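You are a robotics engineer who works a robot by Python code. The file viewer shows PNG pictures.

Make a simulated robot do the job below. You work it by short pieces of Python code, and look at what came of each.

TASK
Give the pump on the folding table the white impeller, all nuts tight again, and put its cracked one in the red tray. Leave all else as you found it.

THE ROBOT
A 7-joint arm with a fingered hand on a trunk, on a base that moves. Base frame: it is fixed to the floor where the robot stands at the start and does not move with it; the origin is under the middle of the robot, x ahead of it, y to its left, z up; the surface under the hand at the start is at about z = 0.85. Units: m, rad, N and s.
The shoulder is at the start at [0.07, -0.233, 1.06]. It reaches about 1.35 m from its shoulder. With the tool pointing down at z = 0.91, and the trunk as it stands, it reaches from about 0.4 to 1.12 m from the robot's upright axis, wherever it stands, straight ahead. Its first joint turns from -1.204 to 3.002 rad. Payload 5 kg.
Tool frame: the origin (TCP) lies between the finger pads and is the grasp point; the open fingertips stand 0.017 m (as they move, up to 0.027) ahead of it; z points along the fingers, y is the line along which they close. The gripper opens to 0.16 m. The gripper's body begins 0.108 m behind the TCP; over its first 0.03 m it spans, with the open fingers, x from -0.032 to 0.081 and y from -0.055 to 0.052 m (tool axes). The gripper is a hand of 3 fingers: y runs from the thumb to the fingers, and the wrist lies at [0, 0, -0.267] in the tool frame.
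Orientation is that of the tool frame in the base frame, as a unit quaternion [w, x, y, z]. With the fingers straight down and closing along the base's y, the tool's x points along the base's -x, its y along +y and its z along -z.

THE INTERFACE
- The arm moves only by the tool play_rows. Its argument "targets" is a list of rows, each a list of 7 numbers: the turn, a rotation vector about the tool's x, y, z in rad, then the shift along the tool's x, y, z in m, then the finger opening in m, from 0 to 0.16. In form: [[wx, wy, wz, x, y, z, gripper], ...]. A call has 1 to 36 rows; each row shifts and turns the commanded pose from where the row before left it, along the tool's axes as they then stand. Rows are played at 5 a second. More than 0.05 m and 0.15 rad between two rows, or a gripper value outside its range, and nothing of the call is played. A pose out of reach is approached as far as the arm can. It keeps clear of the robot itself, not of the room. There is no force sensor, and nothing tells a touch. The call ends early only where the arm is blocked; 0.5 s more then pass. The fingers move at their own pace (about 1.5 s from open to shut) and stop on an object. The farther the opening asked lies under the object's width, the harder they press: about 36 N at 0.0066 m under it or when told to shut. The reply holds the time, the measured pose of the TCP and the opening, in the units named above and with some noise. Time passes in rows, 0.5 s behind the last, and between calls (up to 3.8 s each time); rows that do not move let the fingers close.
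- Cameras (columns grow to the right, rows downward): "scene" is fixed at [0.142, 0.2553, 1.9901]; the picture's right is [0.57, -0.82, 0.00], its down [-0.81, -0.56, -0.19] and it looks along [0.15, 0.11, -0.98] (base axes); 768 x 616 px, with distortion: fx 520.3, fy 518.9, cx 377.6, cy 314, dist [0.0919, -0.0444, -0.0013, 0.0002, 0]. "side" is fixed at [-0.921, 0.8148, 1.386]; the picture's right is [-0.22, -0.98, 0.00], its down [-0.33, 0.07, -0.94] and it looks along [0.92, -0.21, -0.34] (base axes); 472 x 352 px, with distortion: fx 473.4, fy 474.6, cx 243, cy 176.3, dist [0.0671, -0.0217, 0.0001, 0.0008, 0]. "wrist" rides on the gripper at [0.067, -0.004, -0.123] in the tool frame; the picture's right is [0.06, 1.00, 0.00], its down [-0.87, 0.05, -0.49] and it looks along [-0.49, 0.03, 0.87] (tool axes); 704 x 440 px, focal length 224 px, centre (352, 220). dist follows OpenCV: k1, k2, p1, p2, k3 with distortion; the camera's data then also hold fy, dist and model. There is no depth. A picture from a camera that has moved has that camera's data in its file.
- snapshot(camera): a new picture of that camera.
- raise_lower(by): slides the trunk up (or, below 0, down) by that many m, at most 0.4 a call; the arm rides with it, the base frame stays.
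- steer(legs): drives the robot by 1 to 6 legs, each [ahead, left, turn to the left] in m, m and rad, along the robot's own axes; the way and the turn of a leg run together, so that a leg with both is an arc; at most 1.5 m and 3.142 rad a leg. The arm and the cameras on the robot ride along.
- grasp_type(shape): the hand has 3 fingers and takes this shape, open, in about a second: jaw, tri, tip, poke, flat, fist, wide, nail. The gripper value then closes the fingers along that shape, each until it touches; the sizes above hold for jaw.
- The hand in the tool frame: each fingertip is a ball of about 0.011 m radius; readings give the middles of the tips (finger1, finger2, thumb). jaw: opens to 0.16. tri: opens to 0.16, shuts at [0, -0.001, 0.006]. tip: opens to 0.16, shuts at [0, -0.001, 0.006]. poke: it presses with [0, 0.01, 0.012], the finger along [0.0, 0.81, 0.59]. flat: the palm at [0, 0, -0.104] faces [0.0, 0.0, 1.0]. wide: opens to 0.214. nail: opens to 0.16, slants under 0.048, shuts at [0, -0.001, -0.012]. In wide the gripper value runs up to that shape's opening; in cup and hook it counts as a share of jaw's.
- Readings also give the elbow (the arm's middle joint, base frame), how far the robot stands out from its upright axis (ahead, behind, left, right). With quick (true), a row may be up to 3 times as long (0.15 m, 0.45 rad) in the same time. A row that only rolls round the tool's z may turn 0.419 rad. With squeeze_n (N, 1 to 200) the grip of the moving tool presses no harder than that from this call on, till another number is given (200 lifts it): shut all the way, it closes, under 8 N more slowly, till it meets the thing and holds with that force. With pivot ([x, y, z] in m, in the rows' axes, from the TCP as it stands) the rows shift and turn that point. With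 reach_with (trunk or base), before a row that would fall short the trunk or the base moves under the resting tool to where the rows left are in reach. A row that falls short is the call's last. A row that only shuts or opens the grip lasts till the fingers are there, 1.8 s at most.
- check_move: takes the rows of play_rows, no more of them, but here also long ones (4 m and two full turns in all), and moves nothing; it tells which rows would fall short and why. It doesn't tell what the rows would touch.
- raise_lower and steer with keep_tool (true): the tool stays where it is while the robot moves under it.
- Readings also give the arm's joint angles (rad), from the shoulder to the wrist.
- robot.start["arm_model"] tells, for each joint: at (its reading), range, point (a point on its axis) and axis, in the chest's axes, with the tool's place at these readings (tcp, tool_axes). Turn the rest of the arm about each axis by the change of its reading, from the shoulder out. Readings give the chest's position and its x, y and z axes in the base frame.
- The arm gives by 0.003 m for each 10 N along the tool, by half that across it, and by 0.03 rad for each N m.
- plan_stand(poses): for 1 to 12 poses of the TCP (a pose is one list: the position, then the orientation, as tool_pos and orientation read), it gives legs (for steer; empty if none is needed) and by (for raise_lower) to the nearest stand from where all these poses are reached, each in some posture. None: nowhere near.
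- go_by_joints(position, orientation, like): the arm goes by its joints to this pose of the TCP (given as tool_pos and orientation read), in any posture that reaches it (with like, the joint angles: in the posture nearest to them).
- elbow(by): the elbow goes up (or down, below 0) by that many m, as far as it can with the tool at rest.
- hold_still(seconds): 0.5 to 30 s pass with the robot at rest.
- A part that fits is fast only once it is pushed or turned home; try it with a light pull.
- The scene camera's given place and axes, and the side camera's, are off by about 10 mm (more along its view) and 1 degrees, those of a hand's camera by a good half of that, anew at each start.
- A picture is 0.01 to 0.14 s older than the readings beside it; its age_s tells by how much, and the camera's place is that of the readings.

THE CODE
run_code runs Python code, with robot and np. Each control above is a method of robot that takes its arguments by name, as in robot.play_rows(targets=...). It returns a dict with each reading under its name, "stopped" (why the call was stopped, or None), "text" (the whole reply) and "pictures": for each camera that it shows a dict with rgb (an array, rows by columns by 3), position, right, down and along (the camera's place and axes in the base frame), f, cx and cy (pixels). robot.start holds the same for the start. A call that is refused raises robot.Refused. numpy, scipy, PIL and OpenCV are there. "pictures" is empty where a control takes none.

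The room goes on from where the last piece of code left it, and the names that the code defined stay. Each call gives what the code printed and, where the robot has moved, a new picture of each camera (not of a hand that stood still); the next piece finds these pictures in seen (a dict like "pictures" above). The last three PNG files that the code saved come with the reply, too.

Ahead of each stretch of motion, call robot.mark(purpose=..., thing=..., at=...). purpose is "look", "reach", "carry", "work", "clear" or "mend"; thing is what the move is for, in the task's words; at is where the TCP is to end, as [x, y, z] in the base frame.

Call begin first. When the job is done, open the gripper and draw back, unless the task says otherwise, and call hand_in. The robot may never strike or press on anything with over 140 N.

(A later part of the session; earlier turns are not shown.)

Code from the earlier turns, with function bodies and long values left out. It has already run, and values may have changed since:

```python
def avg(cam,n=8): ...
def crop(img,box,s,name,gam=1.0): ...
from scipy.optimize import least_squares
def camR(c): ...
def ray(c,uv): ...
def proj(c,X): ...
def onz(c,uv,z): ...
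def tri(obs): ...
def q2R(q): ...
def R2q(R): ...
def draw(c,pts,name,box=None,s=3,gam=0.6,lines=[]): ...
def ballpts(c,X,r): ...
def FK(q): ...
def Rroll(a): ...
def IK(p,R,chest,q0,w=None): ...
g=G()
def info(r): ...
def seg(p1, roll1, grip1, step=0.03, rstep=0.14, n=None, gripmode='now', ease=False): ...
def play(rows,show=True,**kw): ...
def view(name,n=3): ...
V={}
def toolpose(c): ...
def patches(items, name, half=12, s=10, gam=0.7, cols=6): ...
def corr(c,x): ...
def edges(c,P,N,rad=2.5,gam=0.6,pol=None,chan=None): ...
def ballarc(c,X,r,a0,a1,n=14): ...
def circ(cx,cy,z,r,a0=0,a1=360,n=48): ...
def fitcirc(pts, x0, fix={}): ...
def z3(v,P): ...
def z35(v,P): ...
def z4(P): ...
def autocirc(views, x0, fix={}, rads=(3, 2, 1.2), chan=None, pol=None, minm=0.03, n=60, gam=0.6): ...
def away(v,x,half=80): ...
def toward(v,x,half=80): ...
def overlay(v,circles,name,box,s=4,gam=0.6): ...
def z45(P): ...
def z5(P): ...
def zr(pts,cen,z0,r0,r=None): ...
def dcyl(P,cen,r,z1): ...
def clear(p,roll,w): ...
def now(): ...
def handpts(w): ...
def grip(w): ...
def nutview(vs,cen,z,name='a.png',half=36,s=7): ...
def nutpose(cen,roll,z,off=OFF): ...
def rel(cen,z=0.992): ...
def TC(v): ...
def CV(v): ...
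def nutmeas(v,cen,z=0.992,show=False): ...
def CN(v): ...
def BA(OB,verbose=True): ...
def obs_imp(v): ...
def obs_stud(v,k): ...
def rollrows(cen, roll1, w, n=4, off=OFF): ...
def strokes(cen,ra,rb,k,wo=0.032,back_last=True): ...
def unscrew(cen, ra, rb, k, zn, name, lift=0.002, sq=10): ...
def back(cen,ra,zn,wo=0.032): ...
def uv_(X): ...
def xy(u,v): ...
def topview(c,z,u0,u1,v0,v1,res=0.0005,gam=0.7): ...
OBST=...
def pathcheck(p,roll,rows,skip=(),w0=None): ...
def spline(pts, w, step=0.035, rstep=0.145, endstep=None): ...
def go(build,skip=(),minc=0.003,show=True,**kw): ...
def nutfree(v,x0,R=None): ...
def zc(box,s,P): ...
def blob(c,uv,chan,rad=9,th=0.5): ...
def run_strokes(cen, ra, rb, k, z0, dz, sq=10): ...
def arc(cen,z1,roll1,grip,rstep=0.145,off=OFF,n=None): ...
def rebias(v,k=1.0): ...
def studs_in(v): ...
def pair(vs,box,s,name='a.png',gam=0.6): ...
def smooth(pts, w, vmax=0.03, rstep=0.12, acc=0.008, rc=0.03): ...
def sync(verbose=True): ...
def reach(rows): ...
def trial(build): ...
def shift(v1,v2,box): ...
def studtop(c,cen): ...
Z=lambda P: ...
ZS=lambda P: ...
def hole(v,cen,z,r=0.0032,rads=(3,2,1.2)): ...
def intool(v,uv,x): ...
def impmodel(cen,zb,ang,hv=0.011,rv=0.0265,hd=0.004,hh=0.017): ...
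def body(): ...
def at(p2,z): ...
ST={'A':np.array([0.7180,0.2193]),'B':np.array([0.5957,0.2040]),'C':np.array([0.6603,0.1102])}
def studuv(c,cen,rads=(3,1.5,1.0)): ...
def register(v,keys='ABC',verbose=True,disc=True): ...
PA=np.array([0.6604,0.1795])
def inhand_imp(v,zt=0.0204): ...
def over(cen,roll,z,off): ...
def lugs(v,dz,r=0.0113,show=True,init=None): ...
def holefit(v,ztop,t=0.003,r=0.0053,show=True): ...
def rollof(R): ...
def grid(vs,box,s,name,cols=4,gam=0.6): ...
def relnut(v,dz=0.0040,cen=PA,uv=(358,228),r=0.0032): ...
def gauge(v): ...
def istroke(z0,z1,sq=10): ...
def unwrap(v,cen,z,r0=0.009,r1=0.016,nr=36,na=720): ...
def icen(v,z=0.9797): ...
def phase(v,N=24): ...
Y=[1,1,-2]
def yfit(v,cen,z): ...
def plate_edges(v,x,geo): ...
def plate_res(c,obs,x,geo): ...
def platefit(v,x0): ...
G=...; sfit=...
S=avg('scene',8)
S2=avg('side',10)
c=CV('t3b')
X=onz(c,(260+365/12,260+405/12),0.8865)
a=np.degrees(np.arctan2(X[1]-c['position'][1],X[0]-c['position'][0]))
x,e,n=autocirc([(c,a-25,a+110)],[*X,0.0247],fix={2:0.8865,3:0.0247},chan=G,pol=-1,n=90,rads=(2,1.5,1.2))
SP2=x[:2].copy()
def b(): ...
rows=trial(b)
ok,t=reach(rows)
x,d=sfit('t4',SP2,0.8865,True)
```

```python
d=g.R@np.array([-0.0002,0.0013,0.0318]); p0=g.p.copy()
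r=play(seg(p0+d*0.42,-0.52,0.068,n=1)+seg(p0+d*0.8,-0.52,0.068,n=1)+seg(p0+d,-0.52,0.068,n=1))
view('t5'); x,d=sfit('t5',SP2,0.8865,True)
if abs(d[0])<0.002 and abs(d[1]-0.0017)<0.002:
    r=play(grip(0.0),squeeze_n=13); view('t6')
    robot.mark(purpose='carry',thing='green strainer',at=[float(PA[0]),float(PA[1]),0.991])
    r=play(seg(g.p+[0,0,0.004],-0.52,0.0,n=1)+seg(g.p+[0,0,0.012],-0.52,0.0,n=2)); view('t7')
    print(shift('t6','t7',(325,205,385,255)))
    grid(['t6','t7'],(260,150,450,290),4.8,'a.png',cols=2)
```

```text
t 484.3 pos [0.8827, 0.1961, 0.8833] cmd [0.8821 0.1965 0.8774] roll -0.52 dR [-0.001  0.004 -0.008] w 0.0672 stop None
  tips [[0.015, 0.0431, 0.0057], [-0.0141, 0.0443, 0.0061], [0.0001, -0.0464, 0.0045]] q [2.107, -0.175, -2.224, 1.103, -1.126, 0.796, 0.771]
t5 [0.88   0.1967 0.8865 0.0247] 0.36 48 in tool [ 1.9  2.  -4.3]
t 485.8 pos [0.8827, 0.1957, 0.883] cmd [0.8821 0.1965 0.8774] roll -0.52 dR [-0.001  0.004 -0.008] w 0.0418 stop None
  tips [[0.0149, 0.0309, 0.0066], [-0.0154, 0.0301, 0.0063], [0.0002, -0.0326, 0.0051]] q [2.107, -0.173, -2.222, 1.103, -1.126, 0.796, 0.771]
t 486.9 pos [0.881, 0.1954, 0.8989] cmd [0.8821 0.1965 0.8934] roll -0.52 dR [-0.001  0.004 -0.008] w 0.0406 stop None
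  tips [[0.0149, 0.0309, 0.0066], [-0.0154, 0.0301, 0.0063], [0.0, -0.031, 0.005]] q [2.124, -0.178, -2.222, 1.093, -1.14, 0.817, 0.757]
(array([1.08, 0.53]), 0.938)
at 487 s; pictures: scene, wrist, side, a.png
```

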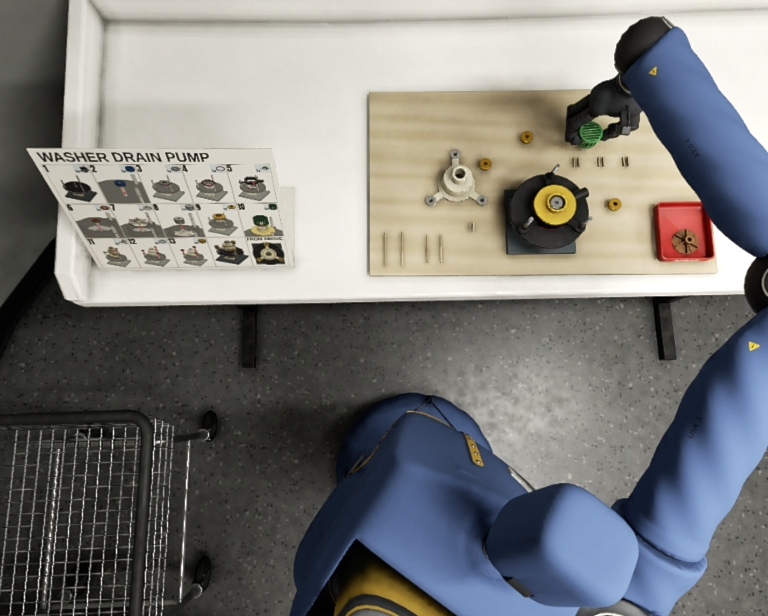

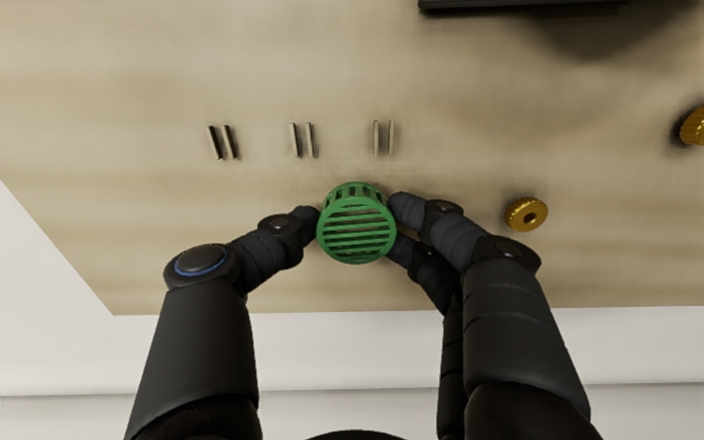

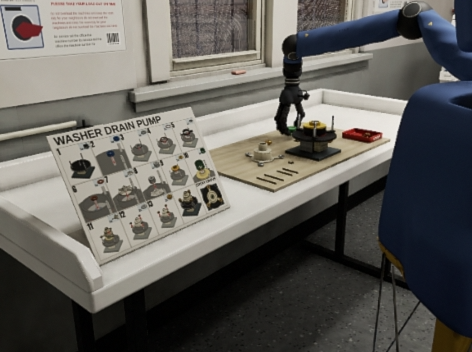

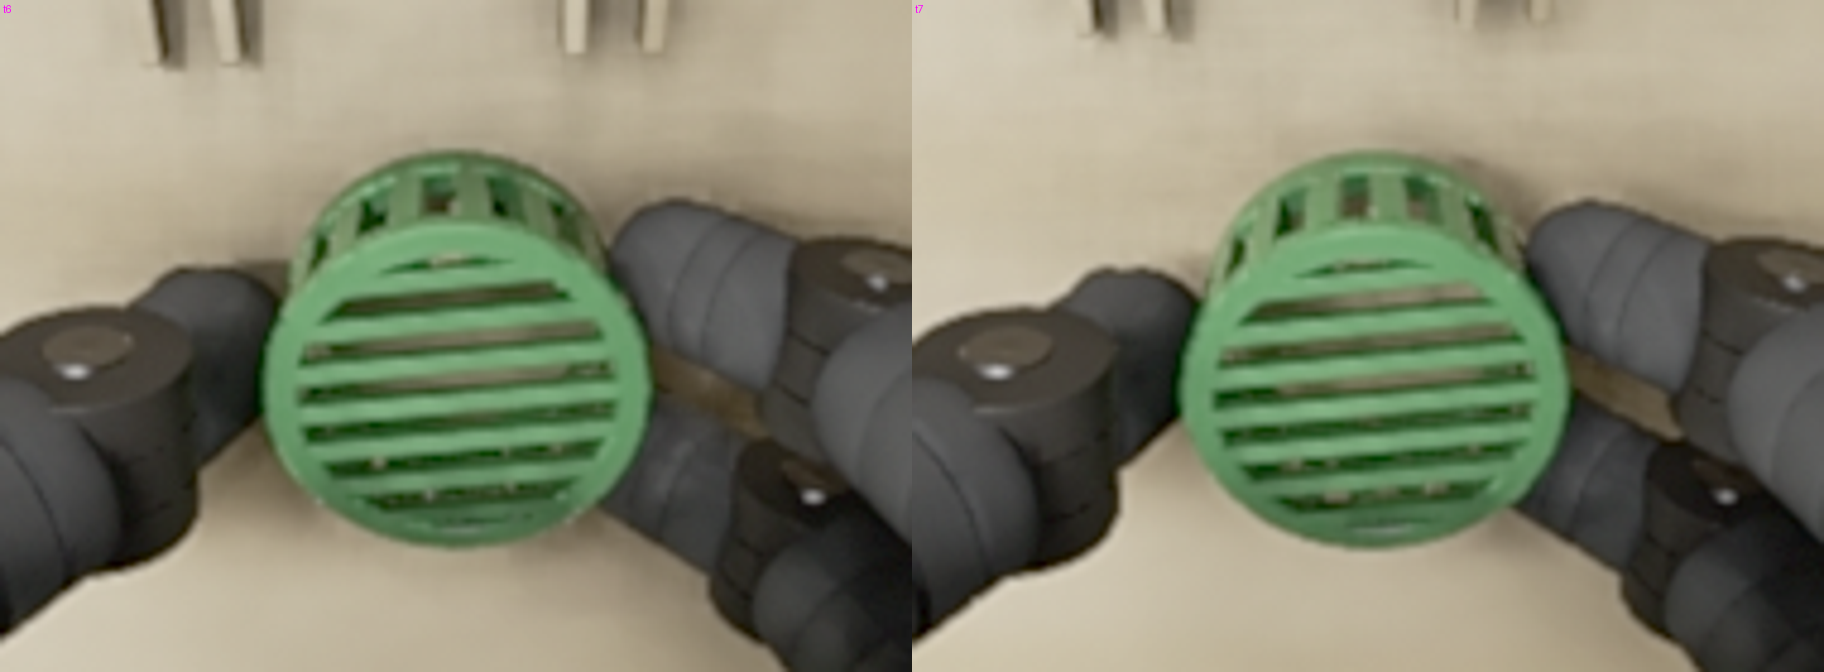

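```python
OBST.pop('strainer',None)
g.b=np.array([-0.0008,-0.0008,0.0058])
def b():
    p0=g.p.copy()
    return smooth([(p0+[0,0,0.07],-0.52),(at(PA+(SP2-PA)*0.62,1.042),-0.52),(over(PA,-0.52,1.043,(0.001,0.0025)),-0.52),(over(PA,-0.52,1.010,(0.001,0.0025)),-0.52)],0.0,vmax=0.024,acc=0.005)
rows=trial(b); ok,t=reach(rows); print(len(rows),ok,t,pathcheck(g.p,g.roll,[r_[:6]+[0.043] for r_ in rows]))
if ok:
    r=go(b); view('t8'); rebias('t8'); register('t8'); p,R=TC('t8')
    print(shift('t7','t8',(325,205,385,255)))
    grid(['s2','t8'],(230,120,480,320),3.5,'a.png',cols=2)
```

```text
18 True every row is in reach
fingertips at the last pose, as now bent (base frame): [[0.635, 0.199, 1.003], [0.661, 0.212, 1.003], [0.678, 0.152, 1.004]] (np.float64(0.0146), 'collar', 17)
rows 18 clearance (np.float64(0.0111), 'collar', 17)
t 490.8 pos [0.6639, 0.1777, 1.0107] cmd [0.6633 0.1786 1.0042] roll -0.52 dR [-0.001  0.004 -0.008] w 0.0406 stop None
  tips [[0.0149, 0.0309, 0.0066], [-0.0154, 0.0301, 0.0063], [0.0, -0.031, 0.005]] q [2.328, 0.049, -1.902, 1.662, -1.208, 0.726, 1.108]
bias mm [ 0.7 -0.8  5.7] tilt [-0.0013  0.0046 -0.0099]
t8 shift [-0.26  0.55  0.08] ['B'] 72 res [ 0.1  0.   0.2 -0.2]
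(array([ 0.44, -0.03]), 0.904)
at 491 s; pictures: scene, wrist, side, a.png
```

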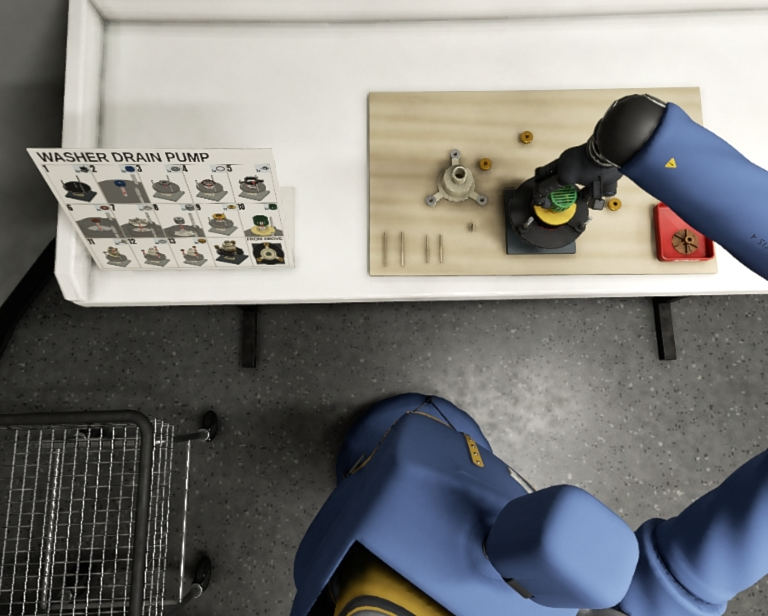

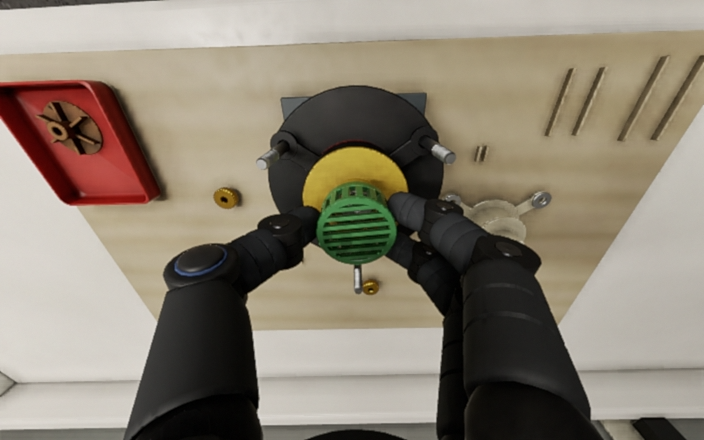

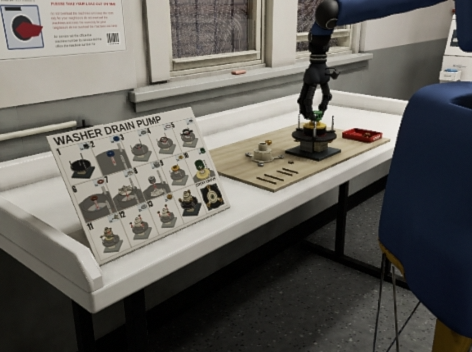

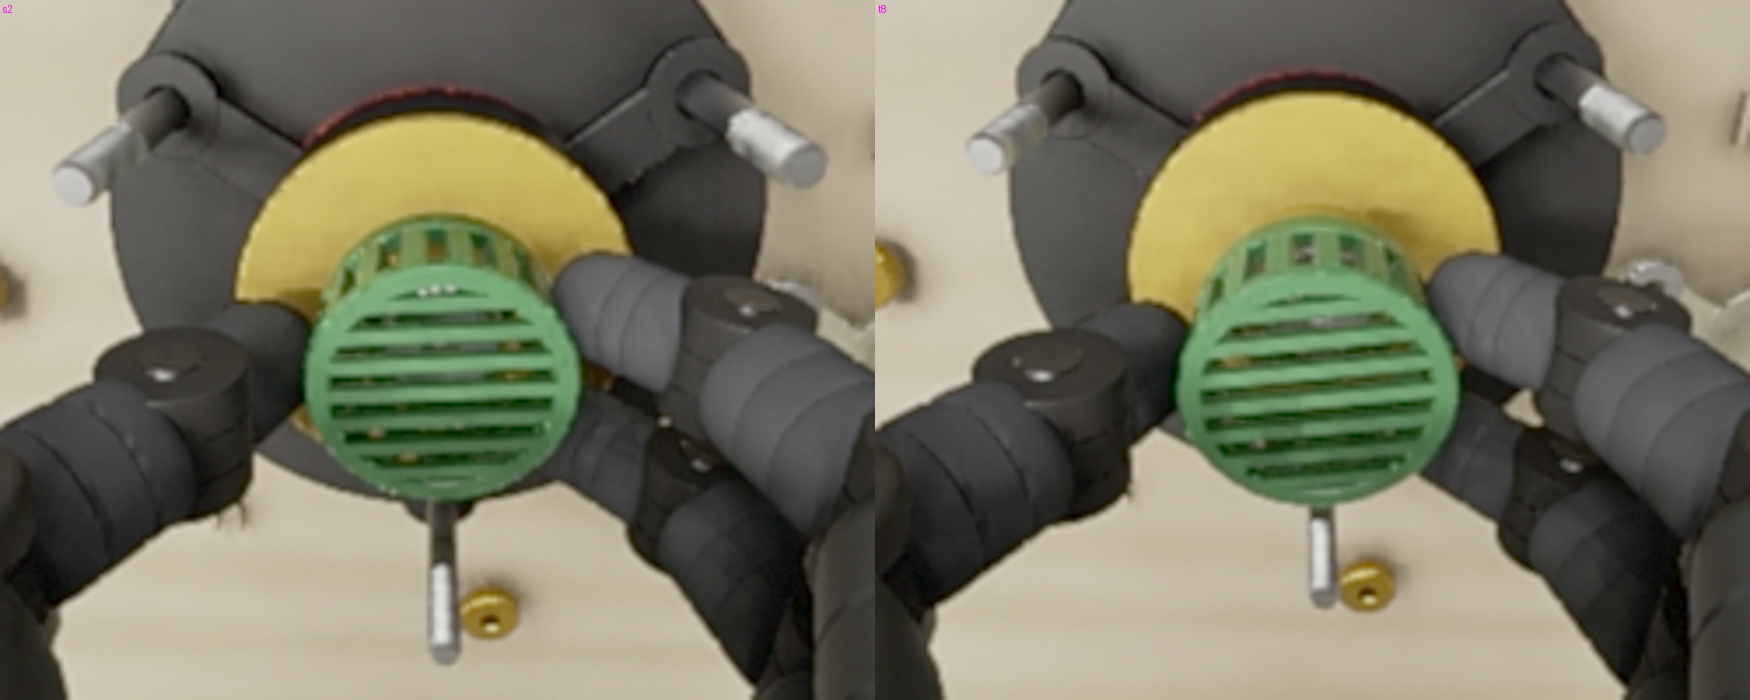

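```python
def strfit(v,ztop,cen=PA,show=True):
    c=CV(v); a=np.degrees(np.arctan2(cen[1]-c['position'][1],cen[0]-c['position'][0])); x=np.array([*cen,ztop])
    for rad in (3,2,1.3):
        obs=[]
        for h,a0,a1,ch in ((0,a-75,a+75,G),(-0.0265,a+135,a+225,[-1,1,0])):
            m=int((a1-a0)/4); P=proj(c,circ(x[0],x[1],x[2]+h,0.0247,a0,a1,m)); T=proj(c,circ(x[0],x[1],x[2]+h,0.0247,a0+.5,a1+.5,m))-P
            N=np.c_[T[:,1],-T[:,0]]; N/=np.linalg.norm(N,axis=1)[:,None]; N*=np.sign(((P-proj(c,x+[0,0,h]))*N).sum(1))[:,None]
            if h<0: ch=[-1,0,0]
            E,mm=edges(c,P,N,rad,gam=0.8,chan=ch,pol=-1); obs+=[(h,e) for e in E[mm>0.03]]
        s=least_squares(lambda y: [(np.linalg.norm(onz(c,e,y[2]+h)[:2]-y[:2])-0.0247)*1000 for h,e in obs],x,x_scale=1e-3,loss='soft_l1',f_scale=0.2); x=s.x
    p,R=TC(v); p=p+V[v].get('shift',0)
    print(v,'rel',((x[:2]-cen)*1000).round(1),'ztop',x[2].round(4),'in tool',(R.T@(x-p)*1000).round(1),'rms',np.sqrt(np.mean(s.fun**2)).round(2),len(obs)); return x
for v in ['s0','s1','s2']: register(v,verbose=False); strfit(v,0.9957)
strfit('t7',0.903,SP2); strfit('t6',0.8865,SP2); strfit('t5',0.8865,SP2); strfit('t4',0.8865,SP2)
x=strfit('t8',1.0145)
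for v in ['s2','t8']:
    c=CV(v); a=np.degrees(np.arctan2(c['position'][1]-PA[1],c['position'][0]-PA[0]))
    y,e,n=autocirc([(c,a-80,a+80)],[*PA,0.9693,0.0425],fix={2:0.9693,3:0.0425},chan=Y,pol=-1,n=90); print(v,'plate rel',((y[:2]-PA)*1000).round(1),e)
```

```text
s0 rel [0.9 0.1] ztop 0.9967 in tool [-0.5 -1.6 28.3] rms 0.41 57
s1 rel [ 0.7 -0.2] ztop 0.9972 in tool [ 0.9  1.4 -3.1] rms 0.29 58
s2 rel [0.3 0.5] ztop 0.9976 in tool [ 1.   2.4 -3.3] rms 0.33 57
t7 rel [-1.1  1.2] ztop 0.9034 in tool [ 1.4  2.3 -5. ] rms 0.23 54
t6 rel [-0.2  0.5] ztop 0.8868 in tool [ 1.3  1.5 -5. ] rms 0.26 52
t5 rel [-0.8  0.9] ztop 0.8866 in tool [ 1.8  1.9 -4.4] rms 0.25 59
t4 rel [-0.6 -0.4] ztop 0.8877 in tool [ 0.7  2.9 26.2] rms 0.19 59
t8 rel [1.5 0.4] ztop 1.0143 in tool [ 0.9  2.2 -4.3] rms 0.2 48
s2 plate rel [-0.4 -1. ] 0.28
t8 plate rel [-0.4 -1. ] 0.25
at 491 s; pictures: none, as the robot has not moved
```

```python
p0=g.p.copy(); dd=np.array([-0.0011,-0.0004,0])
r=play(seg(p0+dd+[0,0,-0.003],-0.52,0.0,n=1)+seg(p0+dd+[0,0,-0.0105],-0.52,0.0,n=3))
view('t9'); register('t9'); x=strfit('t9',1.004); print(shift('t8','t9',(325,205,385,255)))
if x[2]<1.0055:
    r=play(seg(g.p+[0,0,-(x[2]-0.9962)],-0.52,0.0,n=3))
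    view('t10'); register('t10'); x=strfit('t10',0.997); print(shift('t9','t10',(325,205,385,255)))
    grid(['s2','t10'],(230,120,480,320),3.5,'a.png',cols=2)
```

```text
t 491.9 pos [0.6614, 0.178, 1.0009] cmd [0.6622 0.1782 0.9937] roll -0.52 dR [-0.001  0.002 -0.008] w 0.0409 stop None
  tips [[0.0149, 0.0309, 0.0066], [-0.0154, 0.0301, 0.0063], [-0.0001, -0.0305, 0.004]] q [2.316, 0.052, -1.899, 1.676, -1.204, 0.709, 1.121]
t9 shift [-0.05  0.63  0.25] ['B', 'C'] 72 res [ 0.1  1.5 -0.1 -0.5  0.9 -0.1]
t9 rel [-1.   0.1] ztop 1.0065 in tool [ 0.9  2.2 -5.4] rms 0.33 51
(array([ 0.41, -0.51]), 0.921)
at 492 s; pictures: scene, wrist, side
```

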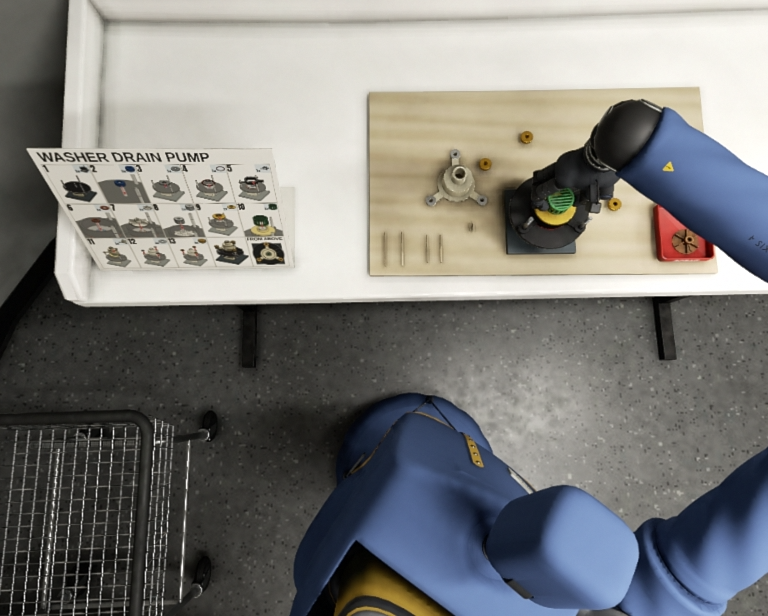

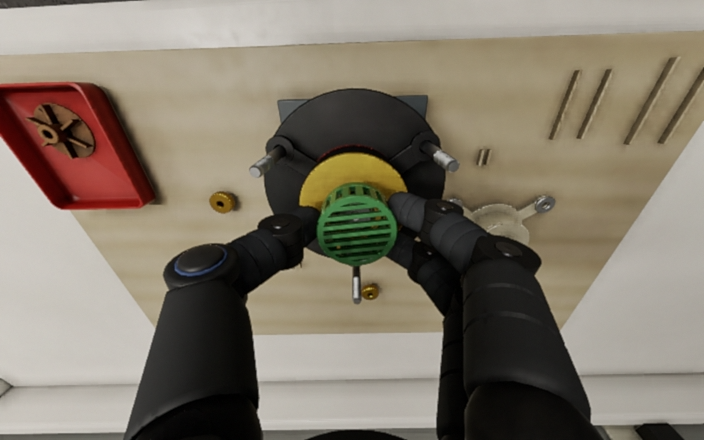

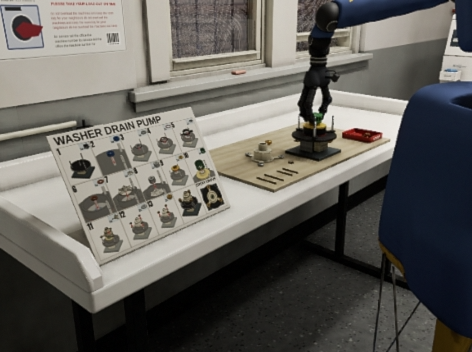

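```python
p0=g.p.copy(); dd=np.array([0.0011,0.0,0])
r=play(seg(p0+dd+[0,0,-0.002],-0.52,0.0,n=1)+seg(p0+dd+[0,0,-0.0092],-0.52,0.0,n=3))
view('t10'); register('t10'); x=strfit('t10',0.997); print(shift('t9','t10',(325,205,385,255)))
grid(['s2','t10'],(230,120,480,320),3.5,'a.png',cols=2)
```

```text
t 493.0 pos [0.6625, 0.1783, 0.9905] cmd [0.6633 0.1782 0.9845] roll -0.52 dR [-0.001  0.004 -0.008] w 0.0408 stop None
  tips [[0.0149, 0.0309, 0.0066], [-0.0154, 0.0301, 0.0063], [-0.0004, -0.0311, 0.0042]] q [2.311, 0.049, -1.913, 1.682, -1.183, 0.702, 1.133]
t10 shift [0.41 0.43 0.25] ['B', 'C'] 75 res [ 0.   0.6 -0.  -0.4 -0.1 -0.1]
t10 rel [-0.4  0.4] ztop 0.9974 in tool [ 1.7  2.4 -6.9] rms 0.31 59
(array([-0.3 ,  0.62]), 0.929)
at 493 s; pictures: scene, wrist, side, a.png
```

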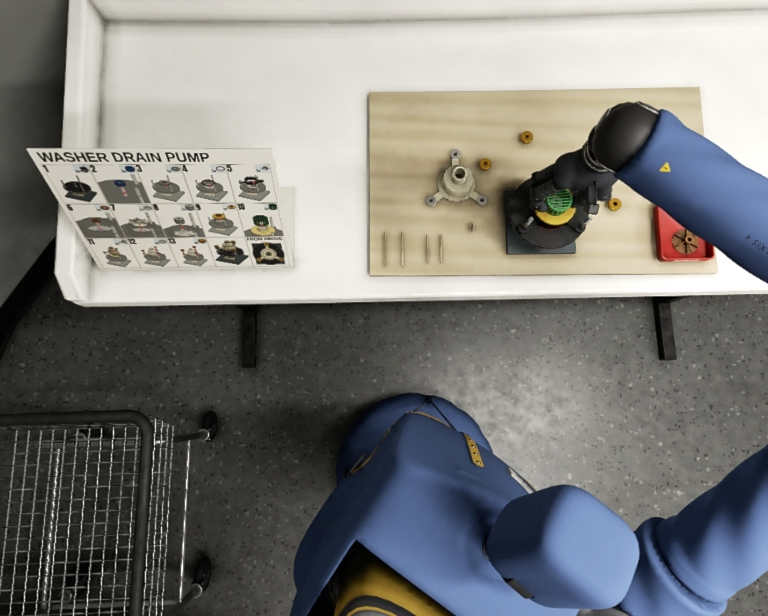

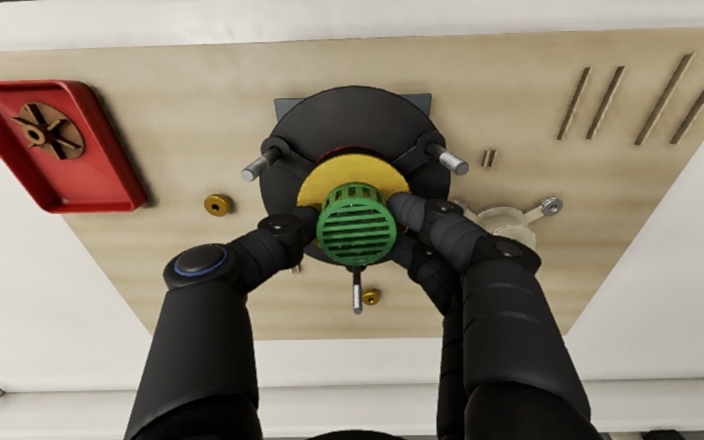

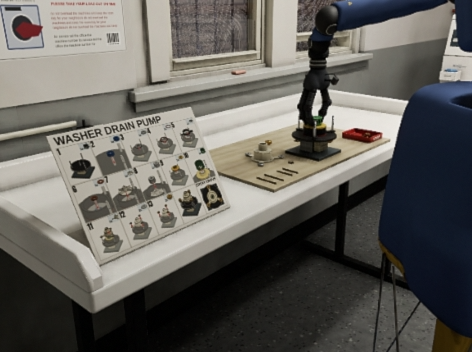

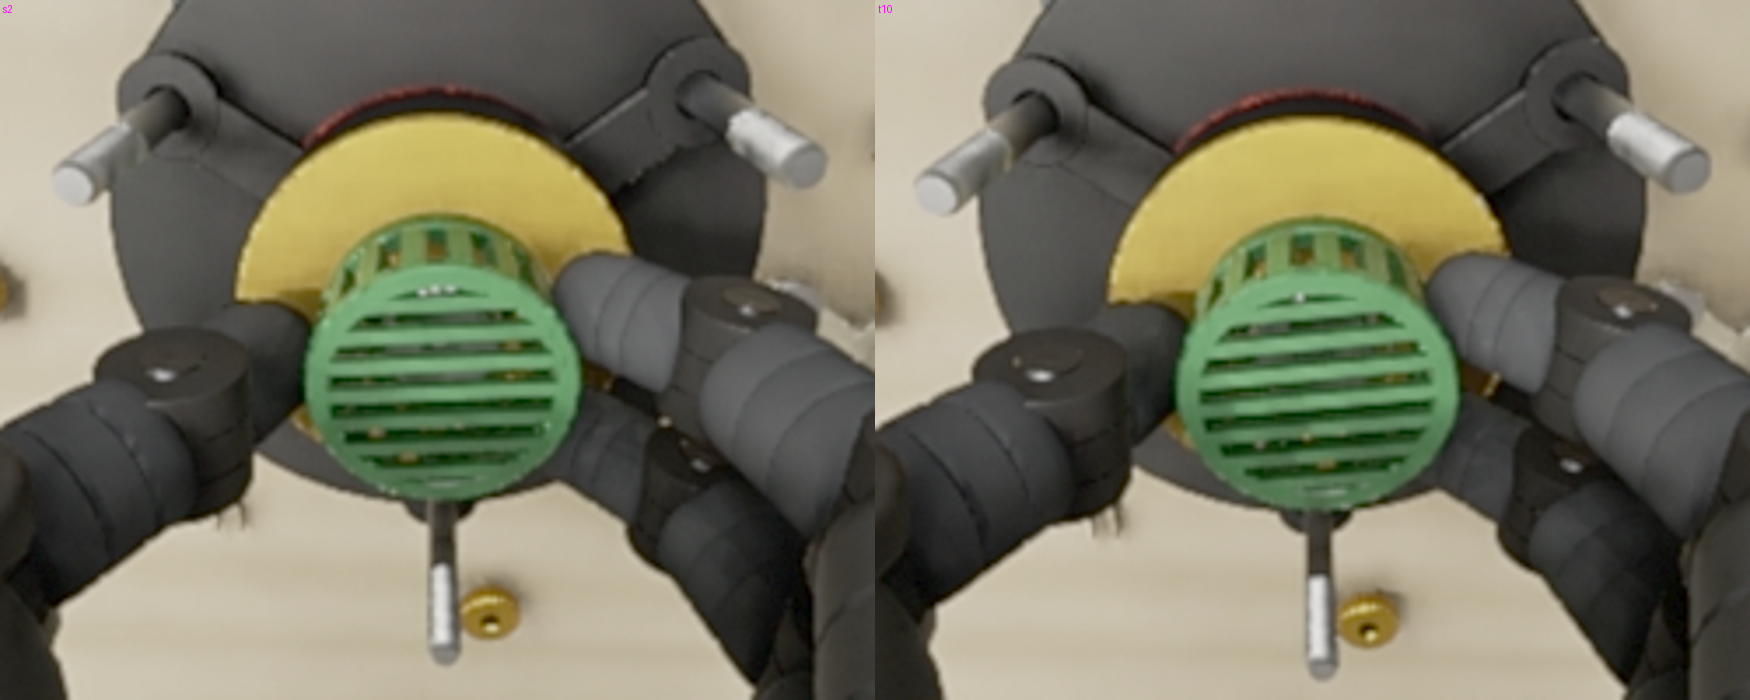

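```python
robot.mark(purpose='clear',thing='green strainer',at=[float(PA[0]),float(PA[1]),1.035])
r=play(seg(g.p+[0,0,-0.0008],-0.52,0.0,n=1)+grip(0.066))
view('t11'); register('t11'); strfit('t11',0.997)
OBST['strainer']=(np.array(PA),0.0247,0.997)
for v in ['k%d'%i for i in range(11)]:
    p,R=TC(v); rd=V[v]['read']; print(v,round(rd['t'],1),p.round(4),round(rollof(R),3),rd['gripper_width'],np.round(np.array(rd['fingertips'])*1000,1).tolist())
grid(['k%d'%i for i in range(11)],(220,110,490,350),1.75,'a.png',cols=4)
```

```text
t 494.2 pos [0.6626, 0.1784, 0.9894] cmd [0.6633 0.1782 0.9837] roll -0.52 dR [-0.001  0.004 -0.008] w 0.0661 stop None
  tips [[0.0152, 0.0436, 0.0059], [-0.0146, 0.0436, 0.0058], [-0.0001, -0.0454, 0.0048]] q [2.309, 0.051, -1.913, 1.682, -1.183, 0.7, 1.133]
t11 shift [0.21 0.32 0.17] ['B', 'C'] 78 res [-0.1  0.2 -0.1  0.   0.4 -0.4]
t11 rel [ 0.1 -0.1] ztop 0.9972 in tool [ 1.7  2.2 -7.5] rms 0.31 58
k0 234.0 [0.6614 0.1775 1.0431] -0.516 0.0816 [[15.5, 51.7, 6.1], [-14.6, 50.8, 6.0], [0.7, -51.5, 5.2]]
k1 235.4 [0.6586 0.1795 0.9987] -0.516 0.0775 [[15.1, 49.5, 5.7], [-15.1, 49.5, 6.1], [0.6, -51.3, 4.8]]
k2 236.9 [0.6587 0.1794 0.9987] -0.516 0.0562 [[14.7, 33.2, 5.9], [-14.2, 38.4, 5.8], [0.3, -42.9, 5.4]]
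k3 238.0 [0.6596 0.1778 1.0104] -0.516 0.0539 [[14.8, 32.7, 6.2], [-15.7, 37.6, 5.9], [-0.8, -40.1, 5.0]]
k4 240.2 [0.6592 0.1774 1.0325] -0.516 0.0538 [[14.8, 32.7, 6.2], [-15.7, 37.6, 5.9], [-0.8, -40.1, 5.0]]
k5 241.4 [0.6579 0.1776 1.0554] -0.516 0.0538 [[14.8, 32.7, 6.2], [-15.7, 37.6, 5.9], [-0.8, -40.1, 5.0]]
k6 245.5 [0.6421 0.3929 1.0406] -0.517 0.0535 [[14.8, 33.8, 5.9], [-15.7, 37.6, 5.9], [0.6, -40.6, 3.7]]
k7 248.0 [0.6296 0.38   0.8982] -0.516 0.0535 [[14.9, 33.3, 5.9], [-15.7, 37.6, 5.9], [0.6, -40.6, 3.7]]
k8 249.1 [0.6307 0.3805 0.8908] -0.517 0.0535 [[14.9, 33.3, 5.9], [-15.7, 37.6, 5.9], [0.6, -40.6, 3.7]]
k9 249.7 [0.6305 0.3805 0.8895] -0.517 0.0535 [[14.9, 33.3, 5.9], [-15.7, 37.6, 5.9], [0.6, -40.6, 3.7]]
k10 251.9 [0.6305 0.3809 0.8888] -0.517 0.0771 [[14.5, 49.1, 5.6], [-14.6, 49.3, 6.3], [-0.2, -51.0, 5.3]]
at 494 s; pictures: scene, wrist, side, a.png
```

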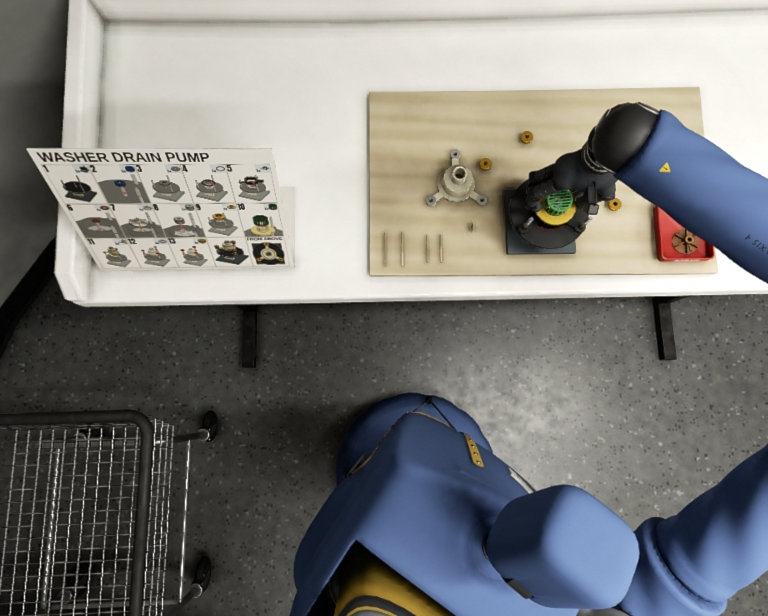

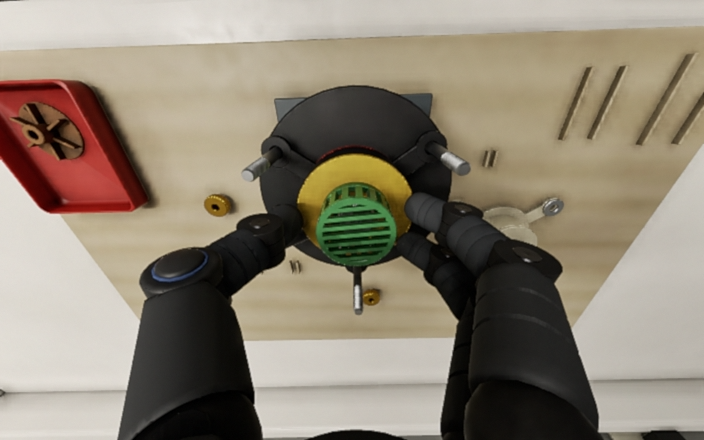

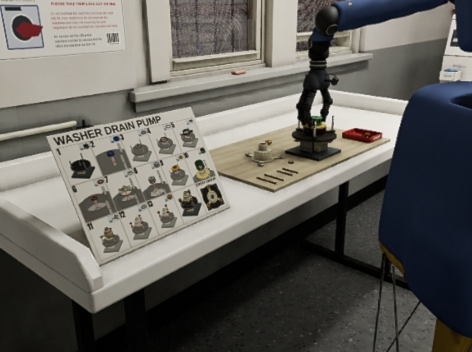

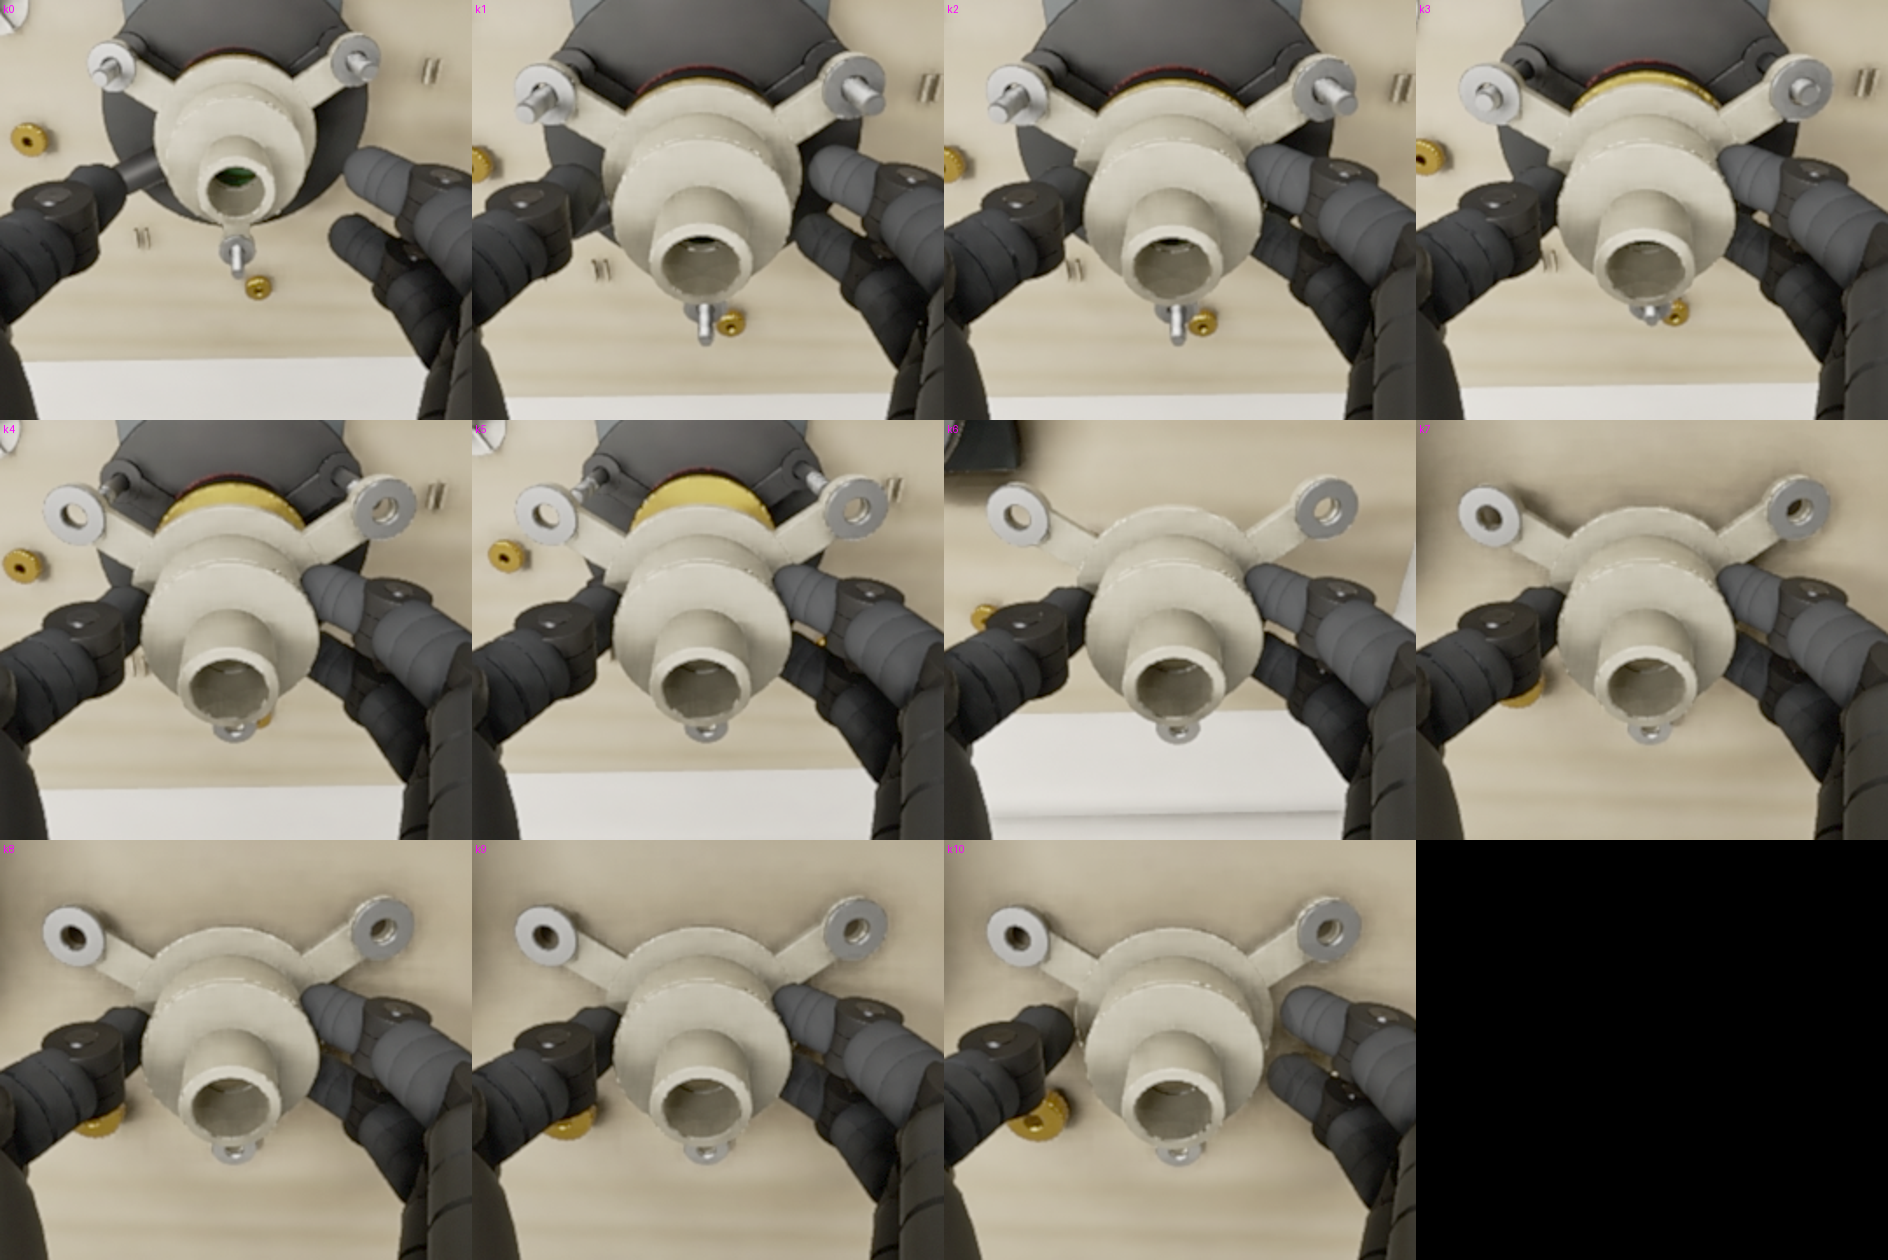

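```python
KP=np.array([0.6304,0.3808])
g.b=np.array([-0.0003,-0.0003,0.0057])
robot.mark(purpose='reach',thing='pump cover',at=[0.6304,0.3808,0.8893])
def b():
    p0=g.p.copy()
    rows=smooth([(p0+[0,0,0.048],-0.52),(at(PA+(KP-PA)*0.62,1.035),-0.52),(at(KP,0.985),-0.52),(at(KP,0.925),-0.52)],0.066,vmax=0.033,rstep=0.14,acc=0.009)
    for i,row in enumerate(rows): row[6]=float(np.interp(i,[2,5],[0.066,0.079]))
    g.grip=0.079
    return rows
rows=trial(b); ok,t=reach(rows); print(len(rows),ok,t,pathcheck(g.p,g.roll,rows))
if ok:
    r=go(b); view('m0',5); rebias('m0')
    grid(['k10','m0'],(220,110,490,350),3.4,'a.png',cols=2)
```

```text
13 True every row is in reach
fingertips at the last pose, as now bent (base frame): [[0.597, 0.412, 0.918], [0.624, 0.426, 0.918], [0.654, 0.342, 0.919]] (np.float64(0.0048), 'plate', 0)
rows 13 clearance (np.float64(0.0048), 'plate', 0)
t 497.2 pos [0.6317, 0.3823, 0.9244] cmd [0.6307 0.3811 0.9193] roll -0.52 dR [-0.003  0.003 -0.008] w 0.0778 stop None
  tips [[0.0149, 0.0483, 0.0063], [-0.0151, 0.0502, 0.0061], [0.0, -0.0507, 0.005]] q [2.222, -0.298, -1.883, 1.388, -1.168, 0.702, 1.222]
bias mm [0.8 1.3 5.1] tilt [-0.0024  0.0039 -0.0091]
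at 497 s; pictures: scene, wrist, side, a.png
```

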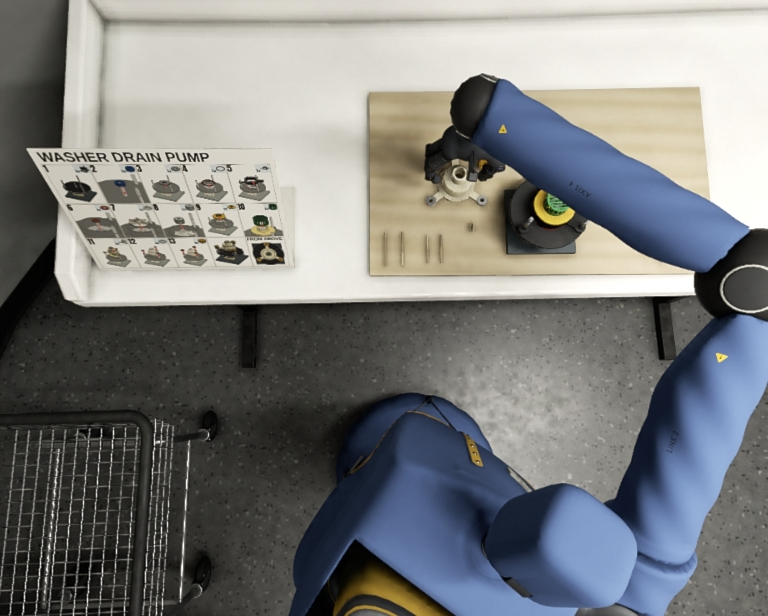

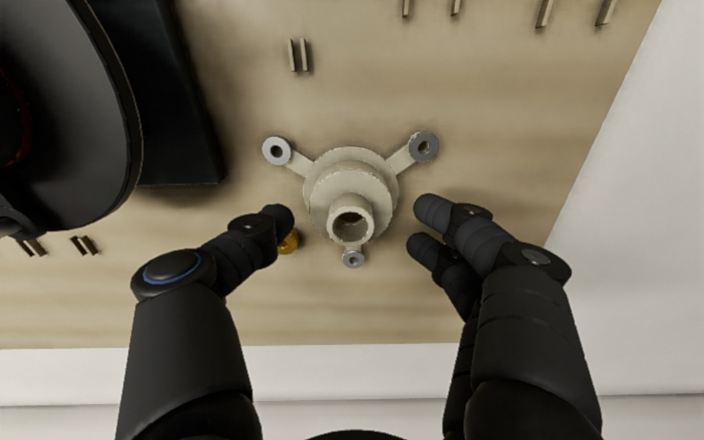

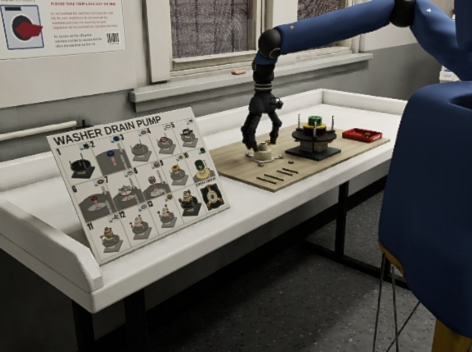

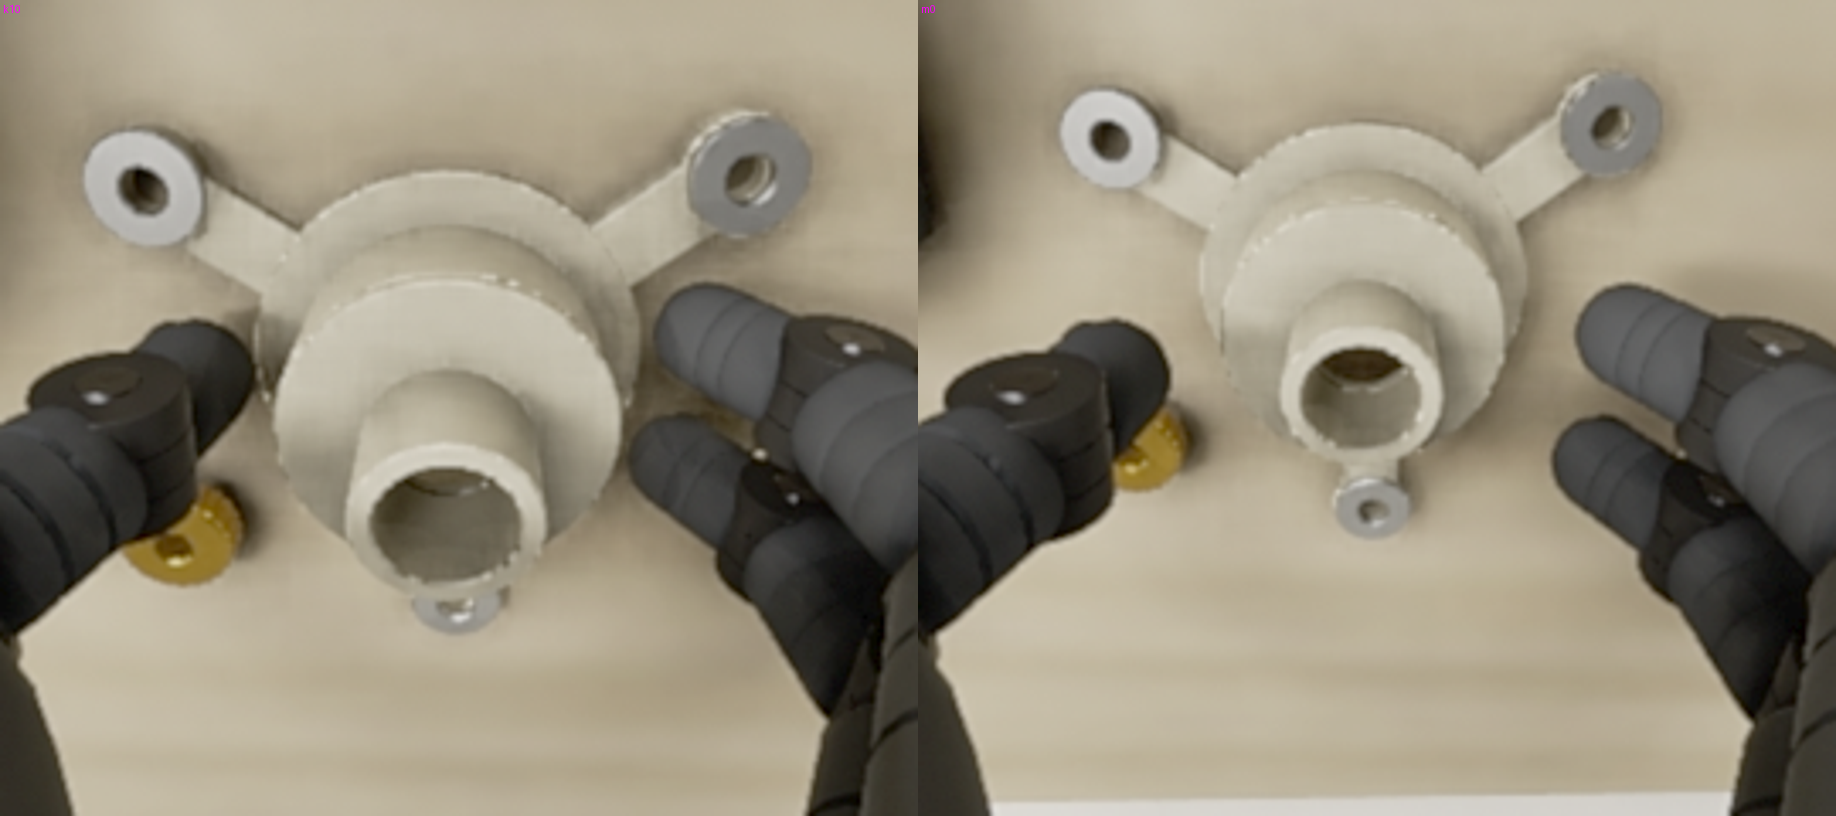

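```python
BL=[-1,0,1]
def washers(v,z,init,show=True,keys='CBA'):
    c=CV(v); W={}; H={}
    for k in keys:
        X=onz(c,init[k],z) if len(init[k])==2 and init[k][0]>10 else np.r_[init[k],z]
        a=np.degrees(np.arctan2(X[1]-c['position'][1],X[0]-c['position'][0]))
        x,e,n=autocirc([(c,0,360) if k!='A' or v=='m0' else (c,a-75,a+75)],[X[0],X[1],z,0.011],fix={2:z} if k!='A' or v=='m0' else {2:z,3:0.011},chan=BL,pol=-1,n=48,rads=(3,2,1.2),minm=0.015); W[k]=x
        if show: print(v,k,'outer',x.round(4),e,n)
    return W
def rigid(Pts,free_scale=False):
    S=np.array([ST[k] for k in 'CBA']); P=np.array([Pts[k][:2] for k in 'CBA'])
    def m(x):
        cs,sn=np.cos(x[2]),np.sin(x[2]); return x[:2]+(1+(x[3] if free_scale else 0))*(S-PA)@np.array([[cs,sn],[-sn,cs]])
    s=least_squares(lambda x:(m(x)-P).ravel()*1000,np.r_[P.mean(0),0,0]); print('  centre',s.x[:2].round(4),'rot',s.x[2].round(4),'scale',s.x[3].round(4),'washer-stud mm',(-s.fun.reshape(3,2)).round(2).tolist()); return s.x
W=washers('m0',0.8687,{'C':(276.5,151),'B':(424,146.5),'A':(353.5,259)})
x=rigid(W); rigid(W,True)
c=CV('m0')
sp,e,n=autocirc([(c,0,360)],[*x[:2],0.9217,0.012],fix={2:0.9217},pol=1,n=40); print('spout bore',sp,e,n)
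p,R=TC('m0'); print('in tool',(R.T@(np.r_[x[:2],0.8893]-p)*1000).round(1))
patches([(c,proj(c,W[k][:3])[0],k,np.vstack([proj(c,circ(*W[k],n=24)),proj(c,circ(*W[k][:3],0.0045,n=12))])) for k in 'CBA'],'a.png',half=20,s=14,cols=3)
W10=washers('k10',0.8687,{'C':(263,165),'B':(440.5,161.5),'A':(354.5,289)}); x10=rigid(W10); p,R=TC('k10'); print('k10 in tool',(R.T@(np.r_[x10[:2],0.8893]-p)*1000).round(1))
```

```text
m0 C outer [0.6318 0.3117 0.8687 0.0114] 0.21 48
m0 B outer [0.567  0.4062 0.8687 0.011 ] 0.37 47
m0 A outer [0.6889 0.4211 0.8687 0.0112] 0.41 45
  centre [0.6317 0.3813] rot -0.0014 scale 0.0 washer-stud mm [[0.26, -0.34], [0.14, 0.41], [-0.39, -0.06]]
  centre [0.6317 0.3813] rot -0.0014 scale -0.0 washer-stud mm [[0.26, -0.35], [0.14, 0.41], [-0.39, -0.06]]
spout bore [0.6318 0.3807 0.9217 0.0115] 0.27 40
in tool [ 0.2 -1.  35.1]
k10 C outer [0.6319 0.3121 0.8687 0.0113] 0.2 48
k10 B outer [0.5673 0.4064 0.8687 0.0111] 0.28 45
k10 A outer [0.6892 0.4212 0.8687 0.011 ] 0.26 20
  centre [0.632  0.3816] rot -0.0028 scale 0.0 washer-stud mm [[0.25, -0.2], [0.15, 0.33], [-0.4, -0.13]]
k10 in tool [-1.6 -0.2 -0.5]
at 497 s; pictures: a.png
```

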